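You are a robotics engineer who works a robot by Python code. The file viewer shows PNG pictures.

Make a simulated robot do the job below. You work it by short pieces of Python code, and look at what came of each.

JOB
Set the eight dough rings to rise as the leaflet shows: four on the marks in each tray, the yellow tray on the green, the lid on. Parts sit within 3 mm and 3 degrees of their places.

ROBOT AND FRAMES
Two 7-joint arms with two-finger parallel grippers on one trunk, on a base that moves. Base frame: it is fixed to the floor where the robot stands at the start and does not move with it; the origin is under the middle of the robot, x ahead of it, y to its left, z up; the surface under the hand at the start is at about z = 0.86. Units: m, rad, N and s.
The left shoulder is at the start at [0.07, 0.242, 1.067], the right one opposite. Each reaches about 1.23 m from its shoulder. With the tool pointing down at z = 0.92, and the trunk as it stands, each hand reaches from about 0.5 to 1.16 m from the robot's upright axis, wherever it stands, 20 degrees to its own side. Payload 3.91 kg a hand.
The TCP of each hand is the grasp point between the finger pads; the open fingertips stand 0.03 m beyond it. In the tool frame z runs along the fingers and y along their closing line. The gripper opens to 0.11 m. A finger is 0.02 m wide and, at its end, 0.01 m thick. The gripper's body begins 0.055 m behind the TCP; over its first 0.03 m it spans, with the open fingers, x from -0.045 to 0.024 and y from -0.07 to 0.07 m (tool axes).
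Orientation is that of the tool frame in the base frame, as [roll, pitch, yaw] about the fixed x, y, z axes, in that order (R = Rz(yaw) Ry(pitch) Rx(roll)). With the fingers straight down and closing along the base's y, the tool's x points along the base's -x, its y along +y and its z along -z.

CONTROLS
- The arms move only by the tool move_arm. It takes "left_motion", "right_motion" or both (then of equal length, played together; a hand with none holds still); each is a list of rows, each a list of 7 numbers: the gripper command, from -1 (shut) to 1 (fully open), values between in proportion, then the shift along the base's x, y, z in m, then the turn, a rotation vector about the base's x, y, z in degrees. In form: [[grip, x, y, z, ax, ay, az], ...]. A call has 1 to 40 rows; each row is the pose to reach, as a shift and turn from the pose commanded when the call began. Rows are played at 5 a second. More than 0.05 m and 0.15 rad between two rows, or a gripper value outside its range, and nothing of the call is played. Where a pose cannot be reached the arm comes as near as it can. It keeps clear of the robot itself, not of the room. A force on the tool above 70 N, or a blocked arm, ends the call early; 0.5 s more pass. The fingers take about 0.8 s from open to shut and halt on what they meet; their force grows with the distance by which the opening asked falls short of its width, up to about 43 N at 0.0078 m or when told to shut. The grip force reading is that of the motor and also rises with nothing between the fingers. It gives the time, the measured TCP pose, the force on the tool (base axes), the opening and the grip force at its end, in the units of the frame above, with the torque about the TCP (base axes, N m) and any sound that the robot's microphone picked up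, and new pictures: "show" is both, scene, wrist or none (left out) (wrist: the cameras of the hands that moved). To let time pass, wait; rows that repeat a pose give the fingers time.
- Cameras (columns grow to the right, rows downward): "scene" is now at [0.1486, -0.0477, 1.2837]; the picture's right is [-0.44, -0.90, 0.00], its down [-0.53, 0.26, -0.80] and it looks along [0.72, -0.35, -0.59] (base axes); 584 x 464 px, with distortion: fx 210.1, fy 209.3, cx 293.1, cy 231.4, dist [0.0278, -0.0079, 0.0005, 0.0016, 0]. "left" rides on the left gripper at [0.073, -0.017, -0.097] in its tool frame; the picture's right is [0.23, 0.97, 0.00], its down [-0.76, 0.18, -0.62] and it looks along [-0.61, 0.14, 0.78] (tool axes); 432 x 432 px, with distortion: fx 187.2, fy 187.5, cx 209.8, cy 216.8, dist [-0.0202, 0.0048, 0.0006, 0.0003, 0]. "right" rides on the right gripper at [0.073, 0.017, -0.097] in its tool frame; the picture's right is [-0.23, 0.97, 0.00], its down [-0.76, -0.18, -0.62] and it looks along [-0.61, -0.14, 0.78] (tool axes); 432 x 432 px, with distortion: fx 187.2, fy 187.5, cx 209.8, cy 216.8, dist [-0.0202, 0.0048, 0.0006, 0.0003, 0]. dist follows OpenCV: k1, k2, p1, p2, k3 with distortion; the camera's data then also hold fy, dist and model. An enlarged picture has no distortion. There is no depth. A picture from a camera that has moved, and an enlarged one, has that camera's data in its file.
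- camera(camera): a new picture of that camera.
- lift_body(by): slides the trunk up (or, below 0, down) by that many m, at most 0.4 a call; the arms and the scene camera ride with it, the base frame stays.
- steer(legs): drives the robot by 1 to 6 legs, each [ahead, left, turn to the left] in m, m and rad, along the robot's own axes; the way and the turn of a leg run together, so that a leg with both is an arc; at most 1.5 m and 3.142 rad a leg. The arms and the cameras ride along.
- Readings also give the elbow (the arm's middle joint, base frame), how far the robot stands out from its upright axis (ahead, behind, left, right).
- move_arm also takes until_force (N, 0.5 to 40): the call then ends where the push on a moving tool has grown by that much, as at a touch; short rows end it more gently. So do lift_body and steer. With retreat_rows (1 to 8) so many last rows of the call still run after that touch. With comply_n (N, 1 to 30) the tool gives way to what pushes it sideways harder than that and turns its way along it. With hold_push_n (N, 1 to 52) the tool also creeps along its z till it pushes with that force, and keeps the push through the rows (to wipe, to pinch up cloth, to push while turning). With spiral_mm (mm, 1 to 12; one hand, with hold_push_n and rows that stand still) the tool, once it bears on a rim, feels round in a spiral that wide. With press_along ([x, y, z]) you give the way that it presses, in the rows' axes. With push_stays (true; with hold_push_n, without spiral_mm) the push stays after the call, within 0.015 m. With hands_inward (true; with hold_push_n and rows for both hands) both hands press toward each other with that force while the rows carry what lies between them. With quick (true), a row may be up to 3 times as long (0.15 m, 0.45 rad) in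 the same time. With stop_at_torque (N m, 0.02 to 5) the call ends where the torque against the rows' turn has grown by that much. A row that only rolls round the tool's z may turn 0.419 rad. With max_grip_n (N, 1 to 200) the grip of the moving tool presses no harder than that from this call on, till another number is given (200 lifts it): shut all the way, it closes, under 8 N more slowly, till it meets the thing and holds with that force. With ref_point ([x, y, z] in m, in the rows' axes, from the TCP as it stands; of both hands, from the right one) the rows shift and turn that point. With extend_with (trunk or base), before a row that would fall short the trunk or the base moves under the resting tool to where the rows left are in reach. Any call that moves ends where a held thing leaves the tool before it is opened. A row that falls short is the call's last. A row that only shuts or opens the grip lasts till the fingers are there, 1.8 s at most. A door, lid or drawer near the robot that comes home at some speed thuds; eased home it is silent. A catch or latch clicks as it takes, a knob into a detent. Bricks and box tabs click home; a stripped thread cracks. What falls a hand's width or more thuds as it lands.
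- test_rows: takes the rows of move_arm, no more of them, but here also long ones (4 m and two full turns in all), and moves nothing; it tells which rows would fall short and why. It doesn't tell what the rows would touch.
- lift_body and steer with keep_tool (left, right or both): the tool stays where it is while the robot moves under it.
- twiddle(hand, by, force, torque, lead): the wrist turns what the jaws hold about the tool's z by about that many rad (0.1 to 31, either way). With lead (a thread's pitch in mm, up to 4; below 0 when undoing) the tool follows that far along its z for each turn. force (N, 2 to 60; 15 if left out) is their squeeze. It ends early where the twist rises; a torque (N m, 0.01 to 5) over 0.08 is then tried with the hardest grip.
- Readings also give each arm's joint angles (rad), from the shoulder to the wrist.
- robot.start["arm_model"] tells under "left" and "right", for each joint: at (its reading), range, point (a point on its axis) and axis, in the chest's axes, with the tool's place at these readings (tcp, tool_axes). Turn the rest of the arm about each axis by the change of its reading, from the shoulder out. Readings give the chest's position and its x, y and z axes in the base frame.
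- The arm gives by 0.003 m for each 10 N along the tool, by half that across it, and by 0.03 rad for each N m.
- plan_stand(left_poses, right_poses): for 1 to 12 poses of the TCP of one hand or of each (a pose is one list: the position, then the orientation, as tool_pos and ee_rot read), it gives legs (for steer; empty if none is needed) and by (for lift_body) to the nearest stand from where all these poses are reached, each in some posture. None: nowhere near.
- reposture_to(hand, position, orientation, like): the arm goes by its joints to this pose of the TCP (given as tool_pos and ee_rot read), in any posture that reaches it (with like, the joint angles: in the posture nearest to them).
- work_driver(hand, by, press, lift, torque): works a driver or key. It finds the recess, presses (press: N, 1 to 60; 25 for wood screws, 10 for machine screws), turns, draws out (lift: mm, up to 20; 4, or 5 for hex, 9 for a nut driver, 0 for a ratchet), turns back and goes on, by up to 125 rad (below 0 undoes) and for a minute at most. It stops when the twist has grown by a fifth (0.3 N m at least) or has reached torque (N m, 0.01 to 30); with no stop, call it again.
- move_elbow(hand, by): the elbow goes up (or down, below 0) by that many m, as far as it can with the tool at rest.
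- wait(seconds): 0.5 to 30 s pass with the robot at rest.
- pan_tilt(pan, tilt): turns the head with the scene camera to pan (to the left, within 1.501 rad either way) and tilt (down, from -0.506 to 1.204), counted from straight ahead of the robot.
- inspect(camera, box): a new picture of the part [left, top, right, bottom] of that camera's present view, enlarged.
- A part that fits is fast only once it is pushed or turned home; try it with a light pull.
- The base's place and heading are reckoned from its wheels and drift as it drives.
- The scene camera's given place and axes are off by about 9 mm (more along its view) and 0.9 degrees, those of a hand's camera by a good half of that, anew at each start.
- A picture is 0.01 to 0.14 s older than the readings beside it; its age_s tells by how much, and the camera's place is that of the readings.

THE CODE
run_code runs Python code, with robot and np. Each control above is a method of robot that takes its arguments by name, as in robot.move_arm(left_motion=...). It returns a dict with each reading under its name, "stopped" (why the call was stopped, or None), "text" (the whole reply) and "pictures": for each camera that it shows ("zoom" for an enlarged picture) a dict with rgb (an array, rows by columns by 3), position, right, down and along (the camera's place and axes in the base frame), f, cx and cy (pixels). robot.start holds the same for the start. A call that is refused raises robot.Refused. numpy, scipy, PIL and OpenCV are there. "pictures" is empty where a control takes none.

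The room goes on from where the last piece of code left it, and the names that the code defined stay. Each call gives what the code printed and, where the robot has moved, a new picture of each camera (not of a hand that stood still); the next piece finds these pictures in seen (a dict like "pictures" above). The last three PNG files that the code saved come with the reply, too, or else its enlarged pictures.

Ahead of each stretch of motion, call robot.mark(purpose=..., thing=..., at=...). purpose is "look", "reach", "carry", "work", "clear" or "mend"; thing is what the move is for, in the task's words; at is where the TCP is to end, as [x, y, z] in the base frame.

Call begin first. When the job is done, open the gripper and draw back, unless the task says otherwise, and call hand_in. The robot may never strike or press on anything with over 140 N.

Request:
begin()

```text
The code runs in /workdir/runs/start0.
t: 0.0
left_tool_pos: [0.7403, -0.0087, 1.1742]
left_ee_rot: [-3.142, -0.003, 3.141]
left_ft_force: [-0.2, -0.1, 0.2]
left_ft_torque: [-0.02, 0.03, -0.06]
left_gripper_width: 0.11
left_finger_force: 0.1
left_joint angles: [1.705, 0.393, -1.164, 1.635, 1.733, -2.012, 1.304]
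left_elbow: [0.575, 0.418, 1.1507]
right_tool_pos: [0.6166, -0.6103, 1.2095]
right_ee_rot: [-3.141, 0.002, 3.141]
right_ft_force: [-0.2, -0.7, 0.0]
right_ft_torque: [0.0, -0.01, 0.01]
right_gripper_width: 0.1099
right_finger_force: 0.2
right_joint angles: [-0.07, 2.058, 0.311, 1.733, 2.086, -1.689, 0.29]
right_elbow: [0.1229, -0.7134, 1.3251]
trunk travel left (down, up): [-0.512, 0.428]
robot x, y, heading: [-0.002, -0.0015, 0.003]
stands out: [0.796, 0.27, 0.506, 0.812]
chest position: [0.0093, -0.0039, 1.0662]
chest axes: [[1.0, 0.0, -0.0084], [0.0, 1.0, 0.0035], [0.0084, -0.0035, 1.0]]
head pan, tilt: [-0.457, 0.628]
at 0 s; pictures: scene, right, left
```

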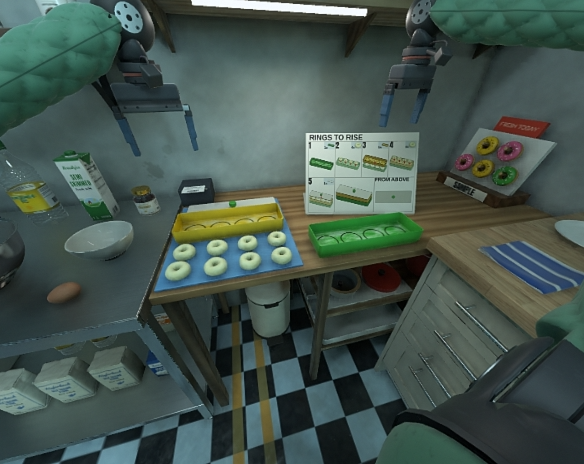

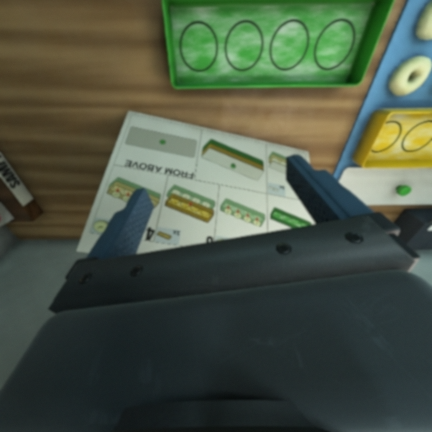

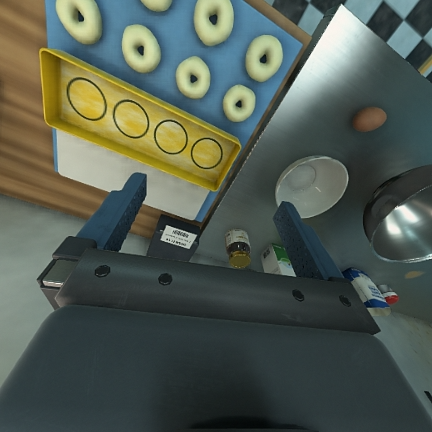

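```python
from PIL import Image
import cv2
print(robot.start.keys())
for k,p in robot.start['pictures'].items():
    print(k,{a:b for a,b in p.items() if a!='rgb'})
r=robot.inspect(camera='scene',box=[298,125,426,221])
z=r['pictures']['zoom']; print(z['rgb'].shape,{a:b for a,b in z.items() if a!='rgb'})
Image.fromarray(z['rgb']).save('a.png')
r=robot.inspect(camera='scene',box=[150,180,310,300])
Image.fromarray(r['pictures']['zoom']['rgb']).save('b.png')
r=robot.inspect(camera='scene',box=[300,180,430,280])
Image.fromarray(r['pictures']['zoom']['rgb']).save('c.png')
print(robot.start['arm_model'])
```

```text
dict_keys(['stopped', 'text', 't', 'left_tool_pos', 'left_ee_rot', 'left_ft_force', 'left_ft_torque', 'left_gripper_width', 'left_finger_force', 'left_joint angles', 'left_elbow', 'right_tool_pos', 'right_ee_rot', 'right_ft_force', 'right_ft_torque', 'right_gripper_width', 'right_finger_force', 'right_joint angles', 'right_elbow', 'trunk travel left (down, up)', 'robot x, y, heading', 'stands out', 'chest position', 'chest axes', 'head pan, tilt', 'pictures', 'arm_model'])
scene {'position': array([ 0.1486, -0.0477,  1.2837]), 'right': array([-4.410e-01, -8.975e-01,  5.000e-04]), 'down': array([-0.534 ,  0.262 , -0.8038]), 'along': array([ 0.7213, -0.3548, -0.5948]), 'f': 210.1, 'cx': 293.1, 'cy': 231.4, 'fy': 209.3, 'dist': array([ 0.0278, -0.0079,  0.0005,  0.0016,  0.    ]), 'model': 'radial', 'age_s': 0.027}
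right {'position': array([ 0.5429, -0.5929,  1.3062]), 'right': array([2.266e-01, 9.740e-01, 2.000e-04]), 'down': array([ 0.762 , -0.1774,  0.6227]), 'along': array([ 0.6065, -0.1409, -0.7824]), 'f': 187.2, 'cx': 209.8, 'cy': 216.8, 'fy': 187.5, 'dist': array([-0.0202,  0.0048,  0.0006,  0.0003,  0.    ]), 'model': 'radial', 'age_s': 0.044}
left {'position': array([ 0.6665, -0.0273,  1.272 ]), 'right': array([-0.2272,  0.9739,  0.0039]), 'down': array([0.7627, 0.1755, 0.6225]), 'along': array([ 0.6056,  0.1444, -0.7825]), 'f': 187.2, 'cx': 209.8, 'cy': 216.8, 'fy': 187.5, 'dist': array([-0.0202,  0.0048,  0.0006,  0.0003,  0.    ]), 'model': 'radial', 'age_s': 0.045}
(462, 584, 3) {'position': array([ 0.1486, -0.0477,  1.2837]), 'right': array([-4.410e-01, -8.975e-01,  5.000e-04]), 'down': array([-0.534 ,  0.262 , -0.8038]), 'along': array([ 0.7213, -0.3548, -0.5948]), 'f': 970.6, 'cx': -22.2, 'cy': 500.1, 'age_s': 0.027}
{'left': {'at': [1.70571, 0.39322, -1.16413, 1.6352, 1.73294, -2.01184, 1.30359], 'range': [[-1.15192, 2.96706], [-0.40143, 2.56563], [-2.56563, 2.56563], [0.03491, 2.51327], [-2.86234, 2.86234], [-2.00713, 2.00713], [-3.00197, 3.00197]], 'point': [[0.0611, 0.1597, 0.0007], [0.0611, 0.2463, 0.0004], [0.2094, 0.3085, 0.0216], [0.5663, 0.4223, 0.0875], [0.638, 0.2956, 0.1629], [0.7169, 0.0003, 0.3107], [0.7177, 0.0, 0.2557]], 'axis': [[0.0, -1.0, 0.0035], [-0.1428, 0.0035, 0.9897], [-0.9142, -0.3836, -0.1305], [0.2811, -0.3685, -0.8861], [-0.2324, 0.8697, -0.4354], [-0.9643, -0.2645, -0.0137], [-0.0157, 0.0055, 0.9999]], 'slides': [False, False, False, False, False, False, False], 'tcp': [0.7199, -0.0007, 0.1207], 'tool_axes': [[-0.9999, -0.0004, -0.0157], [-0.0003, 1.0, -0.0055], [0.0157, -0.0055, -0.9999]]}, 'right': {'at': [-0.06929, 2.05705, 0.31049,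 1.73346, 2.08567, -1.69, 0.28972], 'range': [[-1.15192, 2.96706], [-0.40143, 2.56563], [-2.56563, 2.56563], [0.03491, 2.51327], [-2.86234, 2.86234], [-2.00713, 2.00713], [-3.00197, 3.00197]], 'point': [[0.061, -0.1521, 0.0018], [0.061, -0.2387, 0.0021], [0.0657, -0.3819, 0.0783], [0.1123, -0.7106, 0.2639], [0.2708, -0.6966, 0.3035], [0.5932, -0.6001, 0.3484], [0.594, -0.6004, 0.2934]], 'axis': [[0.0, -1.0, 0.0035], [-0.9981, 0.0002, 0.0609], [0.0284, -0.8825, 0.4695], [-0.2537, 0.448, 0.8573], [0.9495, 0.2845, 0.1323], [0.2856, -0.9583, 0.0108], [0.0161, -0.0064, -0.9998]], 'slides': [False, False, False, False, False, False, False], 'tcp': [0.5962, -0.6013, 0.1584], 'tool_axes': [[-0.9999, -0.0001, -0.0161], [0.0, 1.0, -0.0065], [0.0161, -0.0064, -0.9998]]}}
at 0 s; pictures: a.png, b.png, c.png
```

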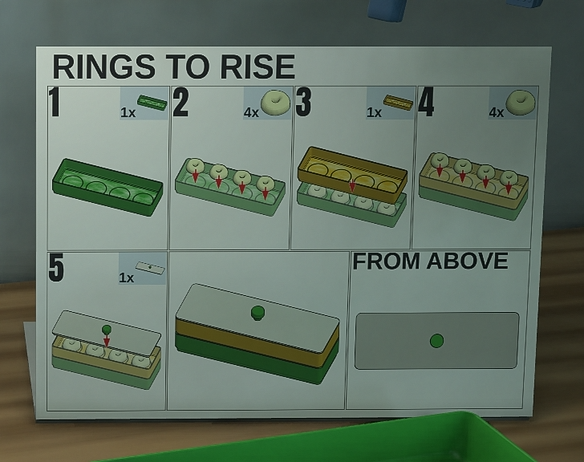

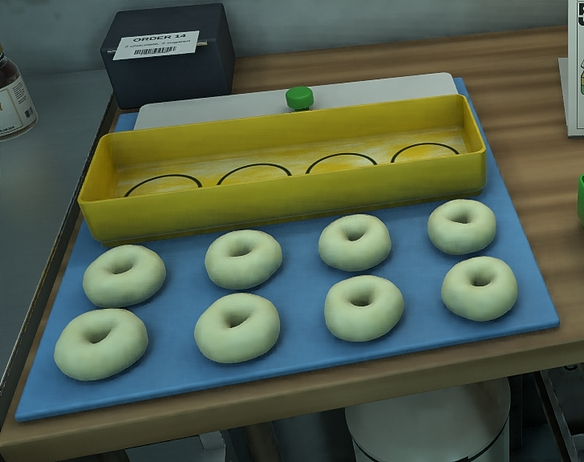

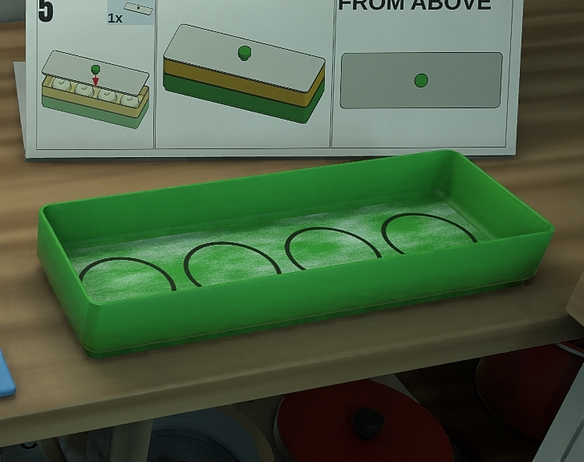

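```python
def zoom(cam,box,name=None):
    r=robot.inspect(camera=cam,box=[int(b) for b in box]); z=r['pictures']['zoom']
    if name: Image.fromarray(z['rgb']).save(name)
    return z
def info(z): return {a:b for a,b in z.items() if a!='rgb'}
zl1=zoom('left',[25,0,265,240],'a.png')
zr1=zoom('right',[150,0,410,130],'b.png')
zr2=zoom('right',[310,80,432,230],'c.png')
print(info(zl1),zl1['rgb'].shape,zr1['rgb'].shape)
```

```text
{'position': array([ 0.6665, -0.0273,  1.272 ]), 'right': array([-0.2272,  0.9739,  0.0039]), 'down': array([0.7627, 0.1755, 0.6225]), 'along': array([ 0.6056,  0.1444, -0.7825]), 'f': 329.4, 'cx': 332.9, 'cy': 390.4, 'age_s': 0.045} (432, 432, 3) (432, 432, 3)
at 0 s; pictures: a.png, b.png, c.png
```

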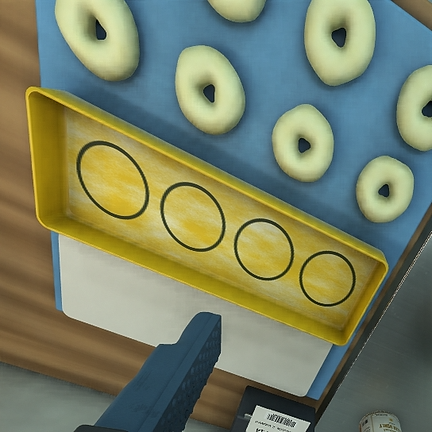

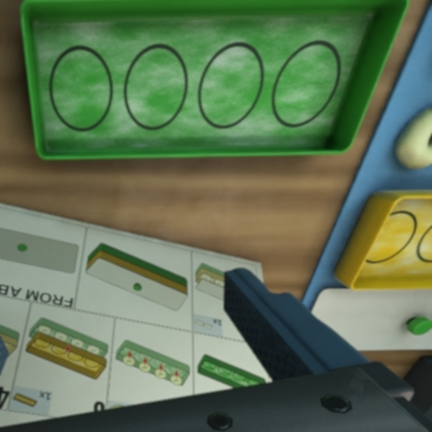

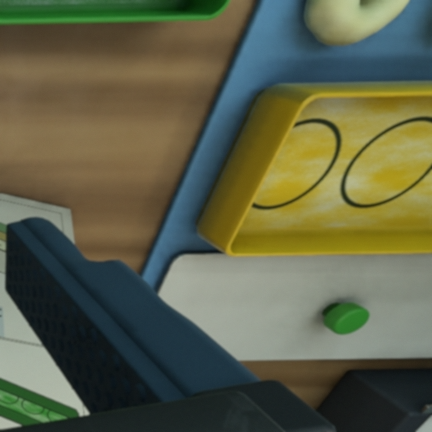

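```python
from scipy.spatial.transform import Rotation as Rot
from scipy.optimize import least_squares
import pickle
def camR(p):
    M=np.array([p['right'],p['down'],p['along']]).T
    u,s,vt=np.linalg.svd(M); return u@vt
def proj(p,X):
    X=np.asarray(X,float); sh=X.shape[:-1]
    c=(X.reshape(-1,3)-p['position'])@camR(p)
    x=c[:,0]/c[:,2]; y=c[:,1]/c[:,2]
    if 'dist' in p:
        k1,k2,p1,p2,k3=p['dist']; r2=x*x+y*y; rad=1+k1*r2+k2*r2**2+k3*r2**3
        bad=r2>4.5
        x,y=x*rad+2*p1*x*y+p2*(r2+2*x*x), y*rad+p1*(r2+2*y*y)+2*p2*x*y
        x[bad]=1e3
    uv=np.stack([p['f']*x+p['cx'],p.get('fy',p['f'])*y+p['cy']],-1)
    uv[c[:,2]<=0]=-1e4
    return uv.reshape(*sh,2)
def ray(p,uv):
    uv=np.asarray(uv,float).reshape(-1,2)
    xd=(uv[:,0]-p['cx'])/p['f']; yd=(uv[:,1]-p['cy'])/p.get('fy',p['f'])
    x,y=xd.copy(),yd.copy()
    if 'dist' in p:
        k1,k2,p1,p2,k3=p['dist']
        for i in range(20):
            r2=x*x+y*y; rad=1+k1*r2+k2*r2**2+k3*r2**3
            x,y=(xd-(2*p1*x*y+p2*(r2+2*x*x)))/rad,(yd-(p1*(r2+2*y*y)+2*p2*x*y))/rad
    d=np.stack([x,y,np.ones_like(x)],-1)@camR(p).T
    return d/np.linalg.norm(d,axis=1)[:,None]
def onz(p,uv,z):
    d=ray(p,uv); t=(z-p['position'][2])/d[:,2]
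    return p['position']+d*t[:,None]
def tri(obs):
    A=np.zeros((3,3));b=np.zeros(3)
    for p,uv in obs:
        d=ray(p,uv)[0]; M=np.eye(3)-np.outer(d,d); A+=M; b+=M@p['position']
    X=np.linalg.solve(A,b)
    return X,[float(np.linalg.norm(np.cross(X-p['position'],ray(p,uv)[0]))) for p,uv in obs]
def top(p,z,x0,x1,y0,y1,res=0.001,grid=0.05):
    xs=np.arange(x1,x0,-res); ys=np.arange(y1,y0,-res)
    X,Y=np.meshgrid(xs,ys,indexing='ij')
    uv=proj(p,np.stack([X,Y,np.full_like(X,z)],-1)).astype(np.float32)
    im=cv2.remap(np.ascontiguousarray(p['rgb']),uv[...,0],uv[...,1],cv2.INTER_CUBIC)
    if grid:
        o=im.copy()
        for gx in np.arange(np.ceil(x0/grid)*grid,x1,grid):
            r=int(round((x1-gx)/res)); cv2.line(o,(0,r),(im.shape[1],r),(255,0,0),1); cv2.putText(o,'%.2f'%gx,(2,r-2),0,0.35,(255,255,255),1)
        for gy in np.arange(np.ceil(y0/grid)*grid,y1,grid):
            c=int(round((y1-gy)/res)); cv2.line(o,(c,0),(c,im.shape[0]),(255,0,0),1); cv2.putText(o,'%.2f'%gy,(c+2,10),0,0.35,(255,255,255),1)
        im=cv2.addWeighted(im,0.5,o,0.5,0)
    return im
def save(im,n): Image.fromarray(im).save(n)
S=robot.start['pictures']
for k,n in zip(['scene','left','right'],'abc'):
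    save(top(S[k],0.865,0.45,1.1,-0.8,0.2),n+'.png')
```

```text
at 0 s; pictures: a.png, b.png, c.png
```

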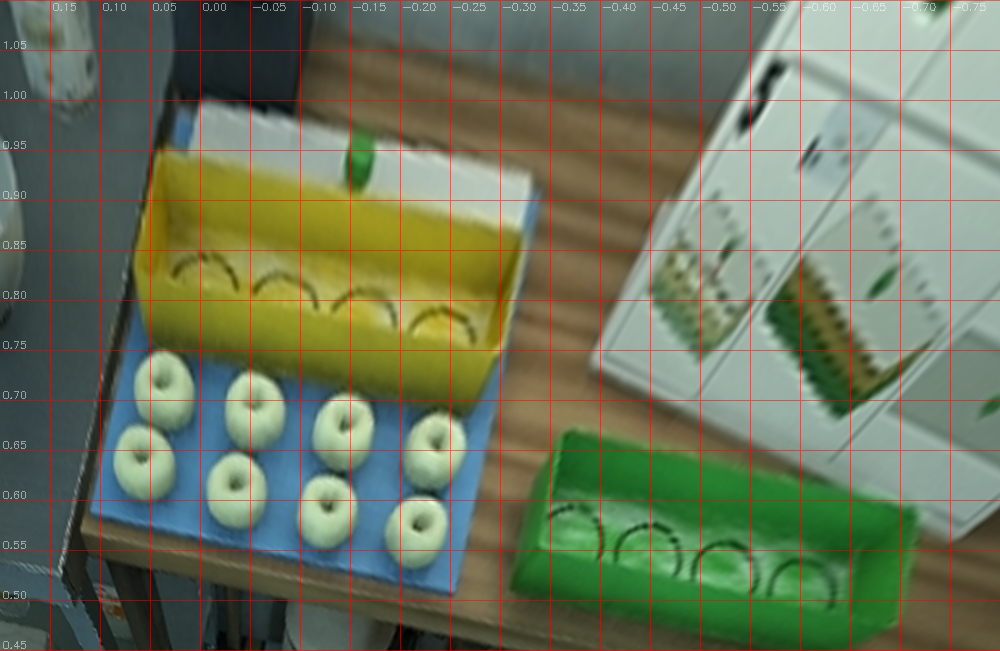

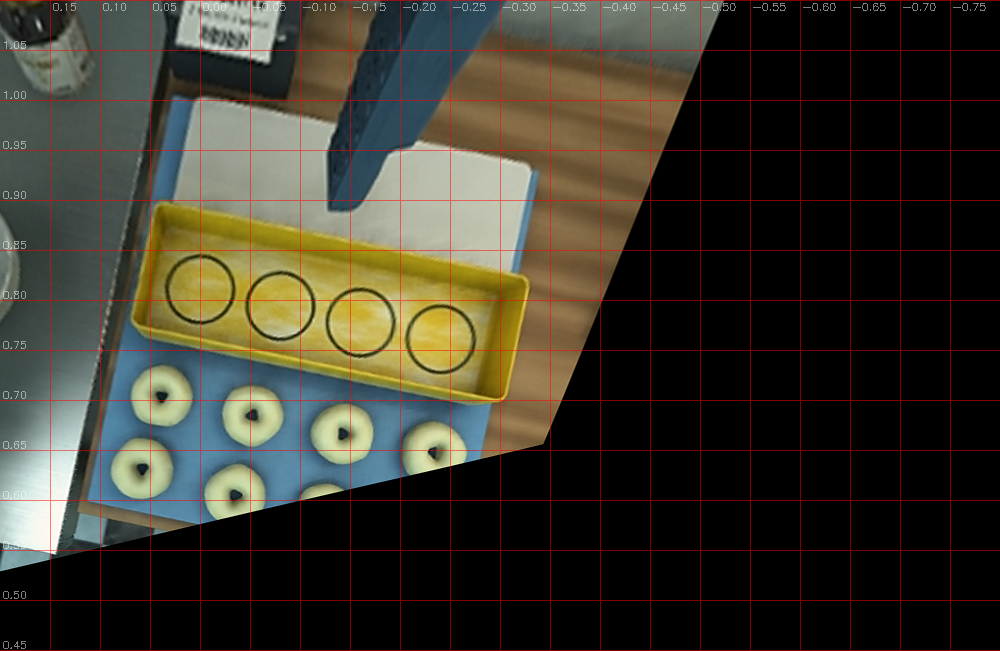

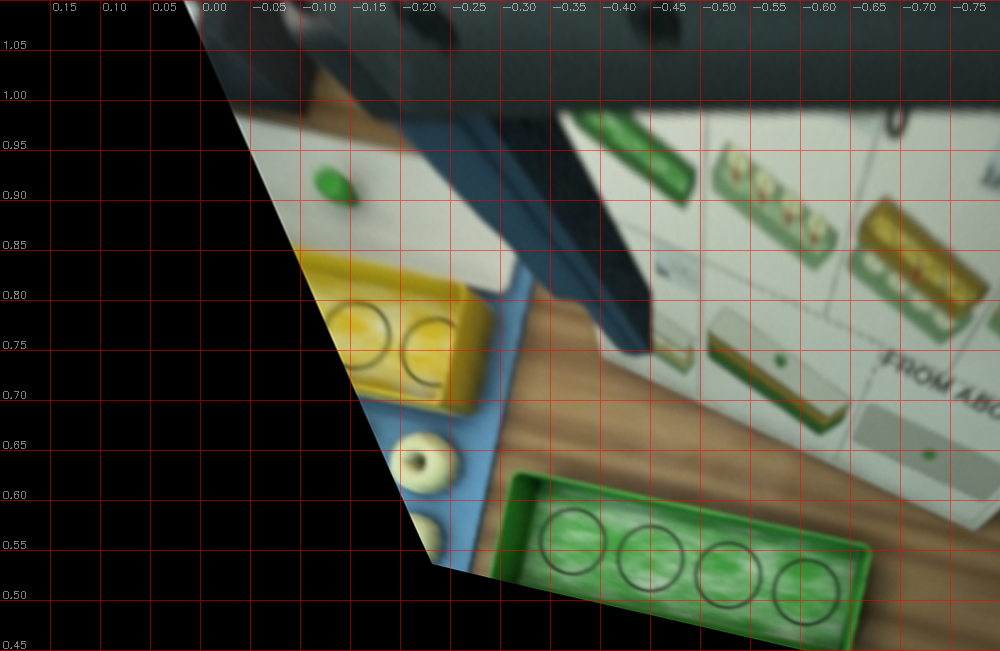

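```python
import time
zf=zoom('scene',[100,70,215,165],'a.png')
zk=zoom('scene',[195,180,293,258],'b.png')
zg=zoom('scene',[290,200,388,278],'c.png')
print(info(zf),info(zk))
```

```text
{'position': array([ 0.1486, -0.0477,  1.2837]), 'right': array([-4.410e-01, -8.975e-01,  5.000e-04]), 'down': array([-0.534 ,  0.262 , -0.8038]), 'along': array([ 0.7213, -0.3548, -0.5948]), 'f': 1031.4, 'cx': 949.0, 'cy': 784.6, 'age_s': 0.027} {'position': array([ 0.1486, -0.0477,  1.2837]), 'right': array([-4.410e-01, -8.975e-01,  5.000e-04]), 'down': array([-0.534 ,  0.262 , -0.8038]), 'along': array([ 0.7213, -0.3548, -0.5948]), 'f': 1241.1, 'cx': 580.9, 'cy': 304.3, 'age_s': 0.027}
at 0 s; pictures: a.png, b.png, c.png
```

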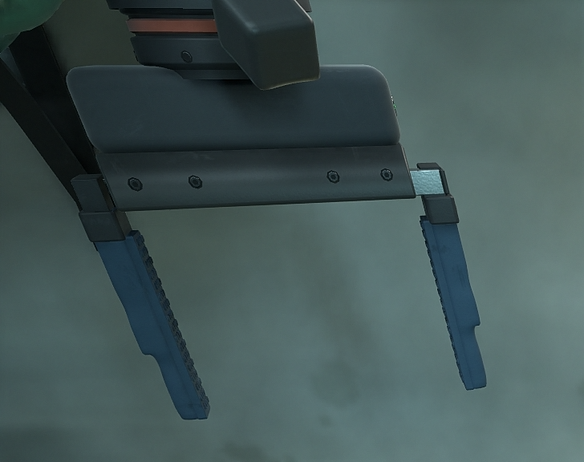

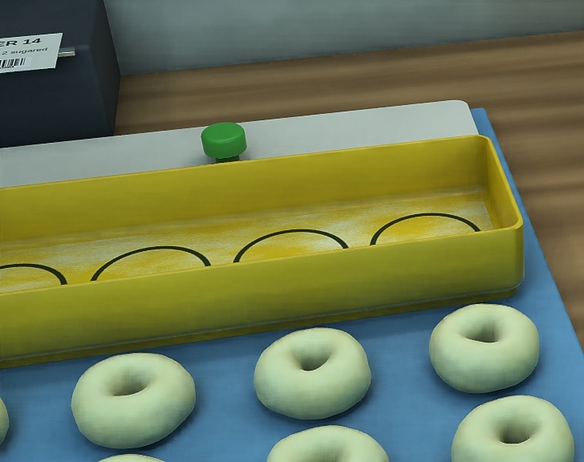

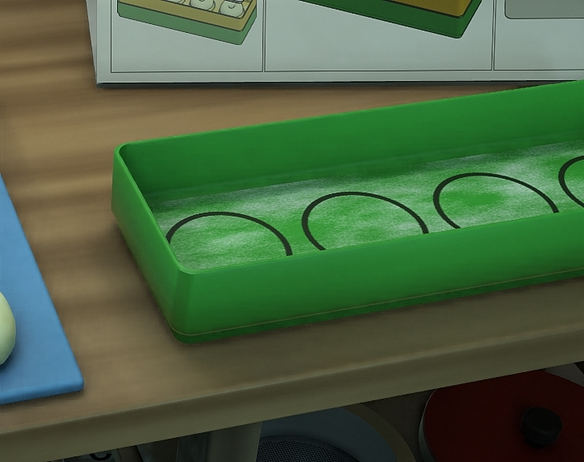

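```python
VIEWS={}
def mosaic(cam,box,zf=4,name=None,state=None):
    W,H=(584,464) if cam=='scene' else (432,432)
    tw,th=W/zf,H/zf
    l,t,r,b=box
    nx=max(1,int(np.ceil((r-l-tw)/(tw*0.9)))+1); ny=max(1,int(np.ceil((b-t-th)/(th*0.9)))+1)
    xs=np.linspace(l,r-tw,nx) if nx>1 else [np.clip((l+r-tw)/2,0,W-tw)]
    ys=np.linspace(t,b-th,ny) if ny>1 else [np.clip((t+b-th)/2,0,H-th)]
    tiles=[zoom(cam,[round(x),round(y),round(x)+int(tw),round(y)+int(th)]) for y in ys for x in xs]
    F=(210.1 if cam=='scene' else 187.2)*zf
    x0=min(-z['cx']/z['f'] for z in tiles); x1=max((z['rgb'].shape[1]-1-z['cx'])/z['f'] for z in tiles)
    y0=min(-z['cy']/z['f'] for z in tiles); y1=max((z['rgb'].shape[0]-1-z['cy'])/z['f'] for z in tiles)
    w=int((x1-x0)*F);h=int((y1-y0)*F); cx=-x0*F; cy=-y0*F
    acc=np.zeros((h,w,3),np.float32); wt=np.zeros((h,w),np.float32)
    for z in tiles:
        s=F/z['f']; M=np.array([[s,0,cx-s*z['cx']],[0,s,cy-s*z['cy']]])
        hh,ww=z['rgb'].shape[:2]
        m=np.minimum.outer(np.minimum(np.arange(hh),np.arange(hh)[::-1]),np.minimum(np.arange(ww),np.arange(ww)[::-1])).astype(np.float32); m=np.clip(m,0,15)
        mm=cv2.warpAffine(m,M,(w,h)); acc+=cv2.warpAffine(z['rgb'].astype(np.float32),M,(w,h),flags=cv2.INTER_CUBIC,borderMode=cv2.BORDER_REPLICATE)*mm[...,None]; wt+=mm
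    im=np.clip(acc/np.maximum(wt,1e-6)[...,None],0,255).astype(np.uint8)
    z=tiles[-1]
    v=dict(rgb=im,position=z['position'],right=z['right'],down=z['down'],along=z['along'],f=F,cx=cx,cy=cy,cam=cam,state=state)
    sp=np.ptp([z['position'] for z in tiles],axis=0)
    if sp.max()>0: print('pos spread',sp)
    if name: VIEWS[name]=v
    return v
t0=time.time()
st0={k:v for k,v in robot.start.items() if k not in('pictures','arm_model')}
v=mosaic('scene',[145,180,435,300],5,'s0',st0); save(v['rgb'],'a.png')
v=mosaic('left',[20,0,345,300],4,'l0',st0); save(v['rgb'],'b.png')
v=mosaic('right',[80,0,432,270],4,'r0',st0); save(v['rgb'],'c.png')
print(time.time()-t0,[VIEWS[k]['rgb'].shape for k in VIEWS])
```

```text
20.500786304473877 [(594, 1438, 3), (1226, 1332, 3), (1105, 1441, 3)]
at 0 s; pictures: a.png, b.png, c.png
```

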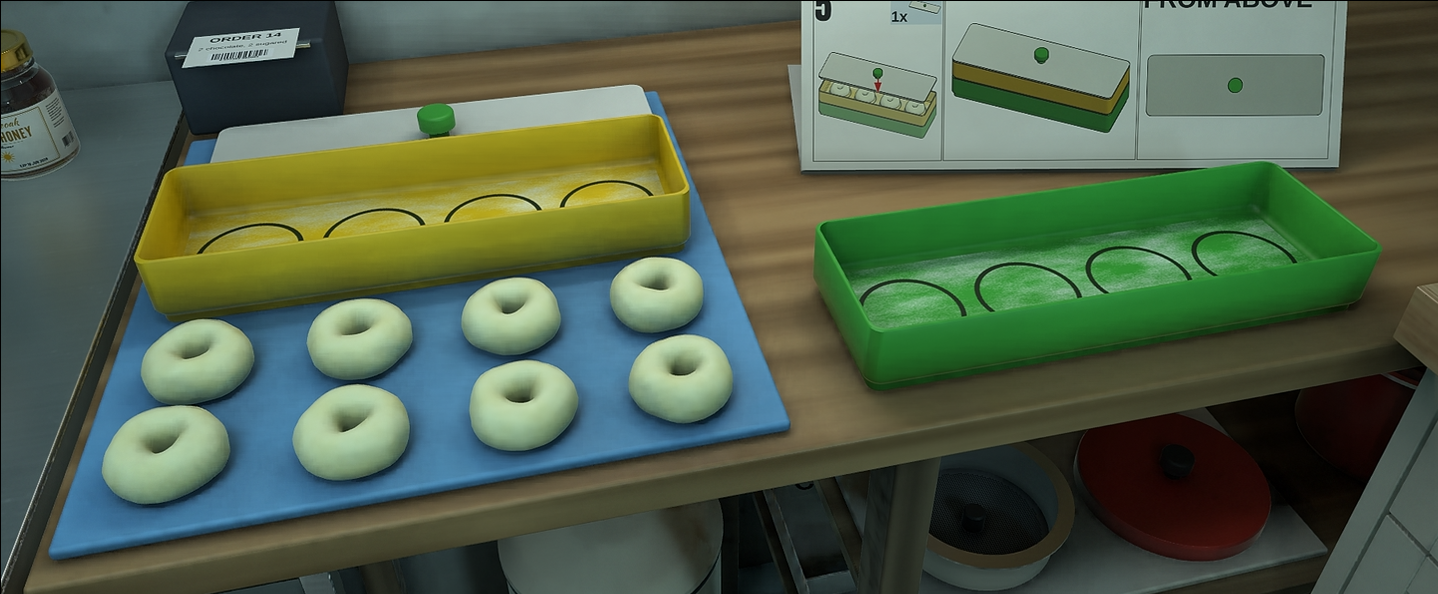

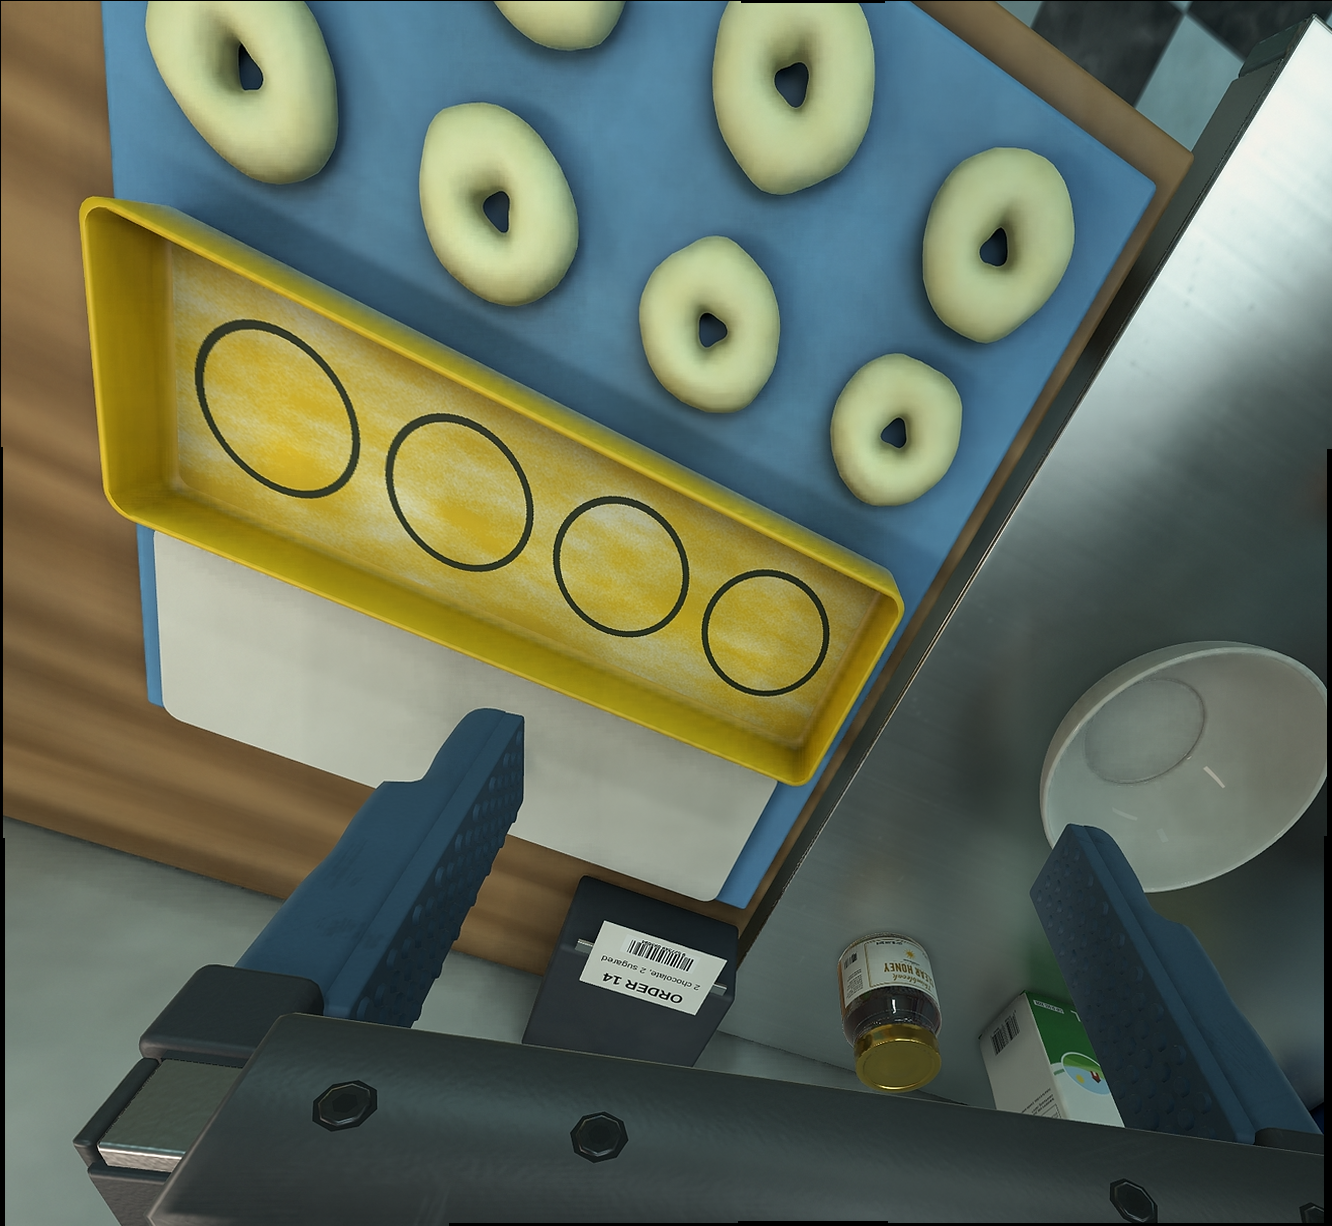

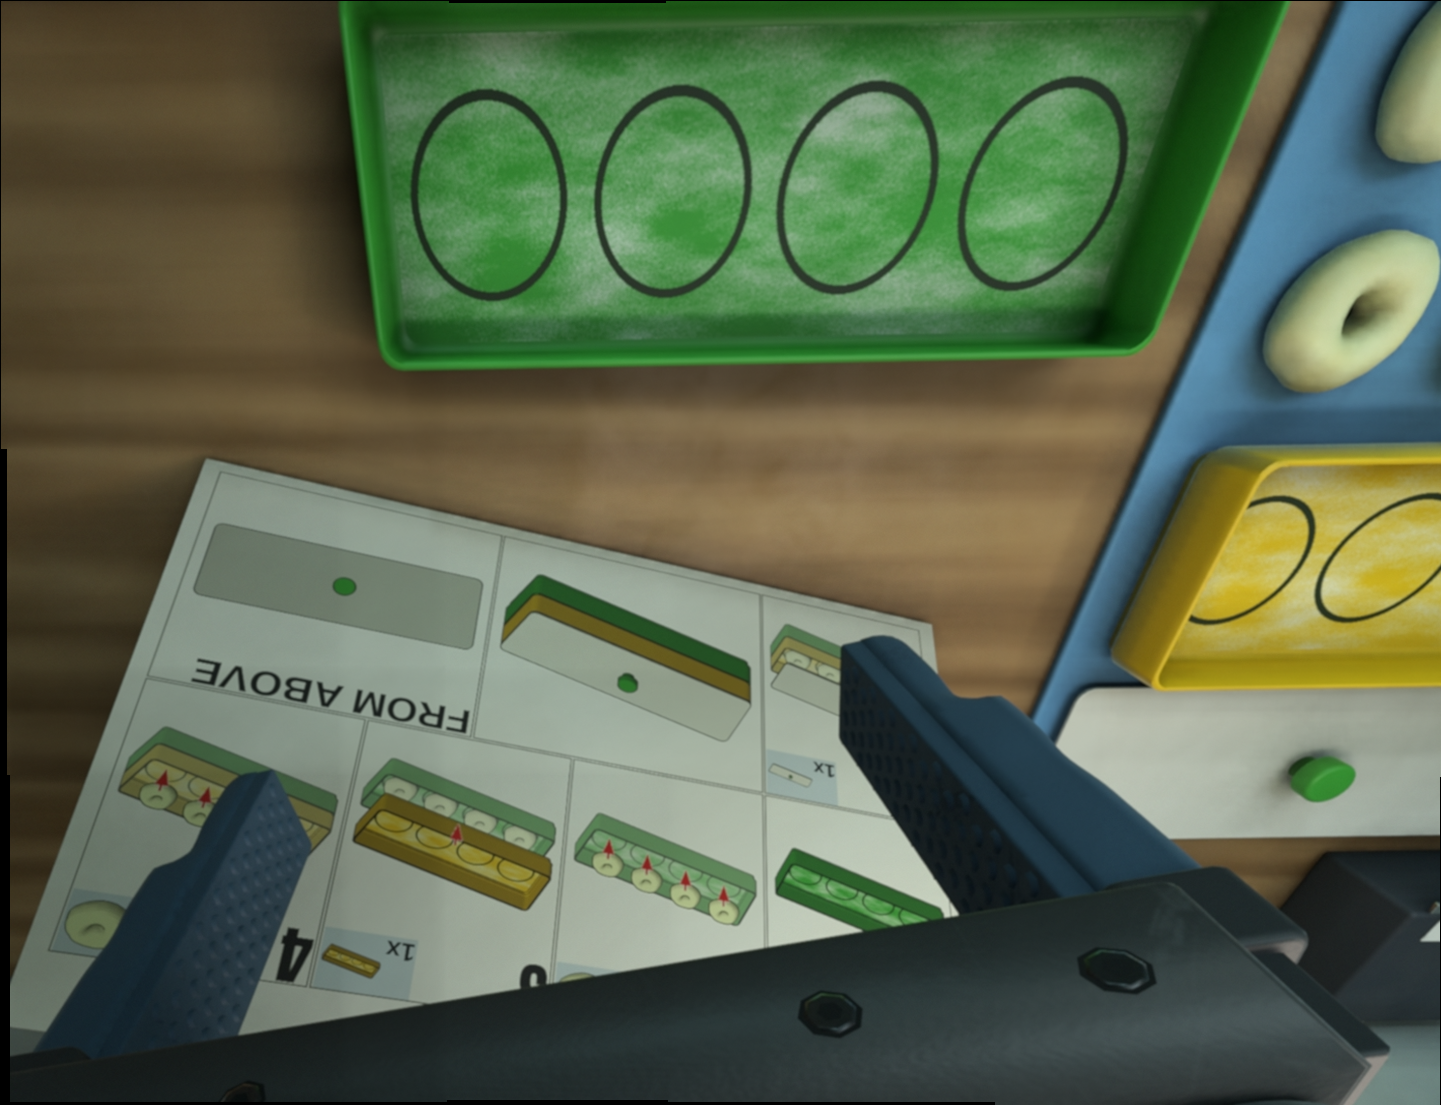

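```python
P={};PR={}
def addp(n,v,s=None):
    P[n]=np.array(v,float)
    PR[n]=(np.array(v,float),np.ones(len(v))*(1.0 if s is None else np.array(s)))
addp('m_scene',np.zeros(6),[.005,.005,.008,.01,.01,.01])
for c in('left','right'): addp('m_'+c,np.zeros(6),[.003,.003,.0045,.006,.006,.006])
def regview(n): addp('v_'+n,np.zeros(6),[.0003]*3+[.001]*3); VIEWS[n]['R']=camR(VIEWS[n])
for n in VIEWS: regview(n)
def vpose(n,Q):
    v=VIEWS[n]; m=Q['m_'+v['cam']]+Q['v_'+n]
    return v['position']+v['R']@m[:3], v['R']@cv2.Rodrigues(m[3:])[0]
def vproj(n,X,Q=None):
    Q=Q or P; v=VIEWS[n]; p,R=vpose(n,Q); c=(np.asarray(X,float).reshape(-1,3)-p)@R
    return c[:,:2]/np.maximum(c[:,2:],1e-3)*v['f']+[v['cx'],v['cy']]
def cview(n):
    v=dict(VIEWS[n]); p,R=vpose(n,P); v.update(position=p,right=R[:,0],down=R[:,1],along=R[:,2]); return v
def corr(pic,cam):
    v=dict(pic); R=camR(pic); m=P['m_'+cam]; p=pic['position']+R@m[:3]; R=R@cv2.Rodrigues(m[3:])[0]
    v.update(position=p,right=R[:,0],down=R[:,1],along=R[:,2]); return v
OBS={}   # key -> (fun(Q)->res, [param names])
def solve(free=None,verbose=True):
    names=[n for n in P if (free is None or n in free)]
    idx={};k=0
    for n in names: idx[n]=slice(k,k+len(P[n])); k+=len(P[n])
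    obs=[(kk,f,d) for kk,(f,d) in OBS.items() if any(n in idx for n in d)]
    for it in range(12):
        Hh=np.zeros((k,k)); g=np.zeros(k)
        for n in names:
            w=1/PR[n][1]**2; s=idx[n]; Hh[s,s]+=np.diag(w); g[s]+=w*(P[n]-PR[n][0])
        for kk,f,d in obs:
            r=f(P); cols=[];J=[]
            for n in d:
                if n not in idx: continue
                for j in range(len(P[n])):
                    o=P[n][j]; P[n][j]=o+1e-6; J.append((f(P)-r)/1e-6); P[n][j]=o; cols.append(idx[n].start+j)
            J=np.array(J).T; w=1/(1+(r/2)**2)
            Hh[np.ix_(cols,cols)]+=J.T@(J*w[:,None]); g[cols]+=J.T@(w*r)
        dx=-np.linalg.solve(Hh,g)
        for n in names: P[n]+=dx[idx[n]]
        if np.abs(dx).max()<1e-5: break
    C=np.linalg.inv(Hh); sd=np.sqrt(np.diag(C))
    global SD; SD={n:sd[idx[n]] for n in names}
def show(*names):
    for n in names: print(n,np.round(P[n],4).tolist(),'+-',np.round(SD.get(n,0*P[n]),4).tolist())
def resid(sub=''):
    print({k:(len(f(P)),round(float(np.sqrt(np.mean(f(P)**2))),2)) for k,(f,d) in OBS.items() if sub in k})
def vd(n): return ['m_'+VIEWS[n]['cam'],'v_'+n]
def addpt(name,obs,s=1.5):
    X,_=tri([(cview(n),uv) for n,uv in obs.items()]); addp(name,X)
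    for n,uv in obs.items():
        OBS[name+'@'+n]=((lambda Q,n=n,uv=uv:(vproj(n,Q[name],Q)[0]-uv)/s),[name]+vd(n))
addpt('matNL',{'s0':(50,553),'l0':(1156,187)},2)
addpt('matFR',{'s0':(657,92),'l0':(149,701)},2)
addpt('matFL',{'s0':(191,141),'l0':(745,908)},2)
addpt('knob',{'s0':(436,111),'r0':(1327,779)},2)
addpt('lfBL',{'s0':(802,171),'r0':(932,624)})
addpt('lfBR',{'s0':(1339,167),'r0':(206,459)})
addpt('lfdot',{'s0':(1235,85.5),'r0':(344,586)},1)
# tray local: u across (ahead), w along (left)
addp('G',[0.535,-0.49,0.865,-0.21],[.05,.05,.02,.2]); addp('Y',[0.783,-0.12,0.869,-0.21],[.05,.05,.02,.2])
addp('mk',[0.08,0.033],[.01,.01]); addp('td',[0.058,0.172,0.04],[.01,.01,.02])
def t2w(T,L):
    L=np.asarray(L,float).reshape(-1,3); c,s=np.cos(T[3]),np.sin(T[3])
    return np.stack([T[0]+c*L[:,0]-s*L[:,1],T[1]+s*L[:,0]+c*L[:,1],T[2]+L[:,2]],-1)
def w2t(T,X):
    X=np.asarray(X,float).reshape(-1,3)-T[:3]; c,s=np.cos(T[3]),np.sin(T[3])
    return np.stack([c*X[:,0]+s*X[:,1],-s*X[:,0]+c*X[:,1],X[:,2]],-1)
def markpts(Q,T,i,a):
    sp,r=Q['mk']; return t2w(Q[T],np.stack([r*np.cos(a),(i-1.5)*sp+r*np.sin(a),0*a],-1))
def samp(im,uv):
    uv=uv.astype(np.float32); return cv2.remap(im,uv[...,0],uv[...,1],cv2.INTER_LINEAR,borderValue=0).astype(float)
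def track_marks(n,T,rng=0.004,s=1.5,which=range(4)):
    v=VIEWS[n]; a=np.tile(np.linspace(0,2*np.pi,48,endpoint=False),len(which)); i=np.repeat(list(which),48)
    X=markpts(P,T,i,a); uv=vproj(n,X); tg=vproj(n,markpts(P,T,i,a+1e-3))-uv; tg/=np.linalg.norm(tg,axis=1)[:,None]+1e-12; nr=np.stack([tg[:,1],-tg[:,0]],-1)
    C=t2w(P[T],np.stack([0*a,(i-1.5)*P['mk'][0],0*a],-1)); rd=(X-C)/P['mk'][1]
    ts=np.linspace(-rng-0.002,rng+0.002,81)
    U=vproj(n,X[:,None]+rd[:,None]*ts[None,:,None]).reshape(len(a),-1,2)
    col=samp(v['rgb'],U); br=col[...,1]
    cp=w2t(P[T],vpose(n,P)[0])[0]; L=w2t(P[T],X); E=L+(cp-L)*(P['td'][2]/cp[2])
    vis=(np.abs(E[:,0])<P['td'][0]-0.006)&(np.abs(E[:,1])<P['td'][1]-0.006)&(col.sum(-1).min(1)>10)
    keep=[];M=[]
    for k in np.where(vis)[0]:
        b=br[k]; j=b.argmin(); 
        if j<5 or j>75: continue
        hi=min(b[:j].max(),b[j:].max())
        if b[j]>0.6*hi or hi-b[j]<20: continue
        th=(hi+b[j])/2; l=j;r=j
        while l>0 and b[l]<th:l-=1
        while r<80 and b[r]<th:r+=1
        if b[l]<th or b[r]<th: continue
        lf=l+(b[l]-th)/(b[l]-b[l+1]); rf=r-(b[r]-th)/(b[r]-b[r-1]); wd=(rf-lf)*(ts[1]-ts[0])
        if not 0.0018<wd<0.0042: continue
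        c=(lf+rf)/2; M.append([np.interp(c,np.arange(81),U[k,:,0]),np.interp(c,np.arange(81),U[k,:,1])]); keep.append(k)
    key='mk'+T+'@'+n
    if len(keep)<5: OBS.pop(key,None); return 0
    M=np.array(M); a,i,nr=a[keep],i[keep],nr[keep]
    OBS[key]=((lambda Q:((vproj(n,markpts(Q,T,i,a),Q)-M)*nr).sum(1)/s),[T,'mk']+vd(n)); return len(keep)
# coarse centres
co={('G','r0'):[(0,(489,203)),(3,(1040,191))],('Y','l0'):[(0,(279,412)),(3,(764,635))],('G','s0'):[(3,(912,307)),(0,(1243,255))],('Y','s0'):[(3,(250,248)),(0,(607,202))],('Y','r0'):[(1,(1385,560))]}
for (T,n),l in co.items():
    OBS['co'+T+n]=((lambda Q,T=T,n=n,l=l:np.concatenate([(vproj(n,t2w(Q[T],[0,(i-1.5)*Q['mk'][0],0]),Q)[0]-uv)/4 for i,uv in l])),[T,'mk']+vd(n))
solve()
for k in list(OBS):
    if k.startswith('co'): del OBS[k]
for rng in(0.006,0.003,0.002):
    print([track_marks(n,T,rng) for T,n in co]); solve()
show(*[n for n in P if not n.startswith('v_')]); resid()
```

```text
[192, 192, 102, 76, 63]
[192, 192, 102, 76, 64]
[192, 192, 102, 76, 64]
m_scene [-0.0041, 0.0003, -0.0015, 0.0054, 0.0, -0.0041] +- [0.0029, 0.0035, 0.0038, 0.0047, 0.0034, 0.0025]
m_left [0.0005, -0.0045, -0.0012, 0.0011, -0.0035, 0.0056] +- [0.0026, 0.0024, 0.0031, 0.004, 0.0036, 0.0033]
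m_right [-0.0002, 0.0043, 0.0009, -0.0037, 0.0026, 0.0015] +- [0.0028, 0.0023, 0.003, 0.0039, 0.0029, 0.0032]
matNL [0.5957, 0.1147, 0.86] +- [0.0031, 0.0035, 0.0041]
matFR [0.9262, -0.3447, 0.8563] +- [0.0047, 0.0035, 0.0054]
matFL [1.0025, 0.0271, 0.8603] +- [0.0064, 0.0036, 0.0059]
knob [0.9031, -0.1526, 0.8922] +- [0.0041, 0.003, 0.0044]
lfBL [0.7555, -0.3953, 0.8574] +- [0.0033, 0.0025, 0.0044]
lfBR [0.5771, -0.7779, 0.8571] +- [0.0033, 0.0043, 0.0045]
lfdot [0.6417, -0.7148, 0.912] +- [0.0032, 0.0038, 0.0041]
G [0.5397, -0.4879, 0.8642, -0.2129] +- [0.0028, 0.0025, 0.004, 0.0036]
Y [0.7785, -0.1185, 0.8715, -0.2119] +- [0.0032, 0.0025, 0.0041, 0.0038]
mk [0.0802, 0.0326] +- [0.0006, 0.0002]
td [0.058, 0.172, 0.04] +- [0.01, 0.01, 0.02]
{'matNL@s0': (2, 0.27), 'matNL@l0': (2, 0.26), 'matFR@s0': (2, 0.24), 'matFR@l0': (2, 0.13), 'matFL@s0': (2, 0.0), 'matFL@l0': (2, 0.0), 'knob@s0': (2, 0.76), 'knob@r0': (2, 0.56), 'lfBL@s0': (2, 0.7), 'lfBL@r0': (2, 0.51), 'lfBR@s0': (2, 0.19), 'lfBR@r0': (2, 0.12), 'lfdot@s0': (2, 0.19), 'lfdot@r0': (2, 0.12), 'mkG@r0': (192, 0.07), 'mkY@l0': (192, 0.09), 'mkG@s0': (102, 0.06), 'mkY@s0': (76, 0.08), 'mkY@r0': (64, 0.08)}
at 0 s; pictures: none, as the robot has not moved
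```

```python
def crop(n,box,s,pts=None,lines=None):
    im=VIEWS[n]['rgb'] if isinstance(n,str) else n
    l,t,r,b=box; o=cv2.resize(im[t:b,l:r],None,fx=s,fy=s,interpolation=cv2.INTER_CUBIC)
    tr=lambda uv:(np.asarray(uv)-[l,t]+0.5)*s-0.5
    for uv in (pts if pts is not None else []): cv2.circle(o,tuple(np.round(tr(uv)).astype(int).tolist()),2,(255,0,0),-1)
    for L in (lines or []): cv2.polylines(o,[np.round(np.clip(tr(L),-2e4,2e4)*16).astype(np.int32)],False,(255,0,0),1,cv2.LINE_AA,4)
    return o
save(np.hstack([crop('s0',[620,100,710,270],6),crop('s0',[810,220,900,390],6)]),'a.png')
save(np.hstack([crop('l0',[70,185,220,335],5),crop('l0',[770,545,920,695],5)]),'b.png')
save(top(cview('l0'),0.912,0.66,0.90,-0.33,0.09,0.0003,0.02),'c.png')
```

```text
at 0 s; pictures: a.png, b.png, c.png
```

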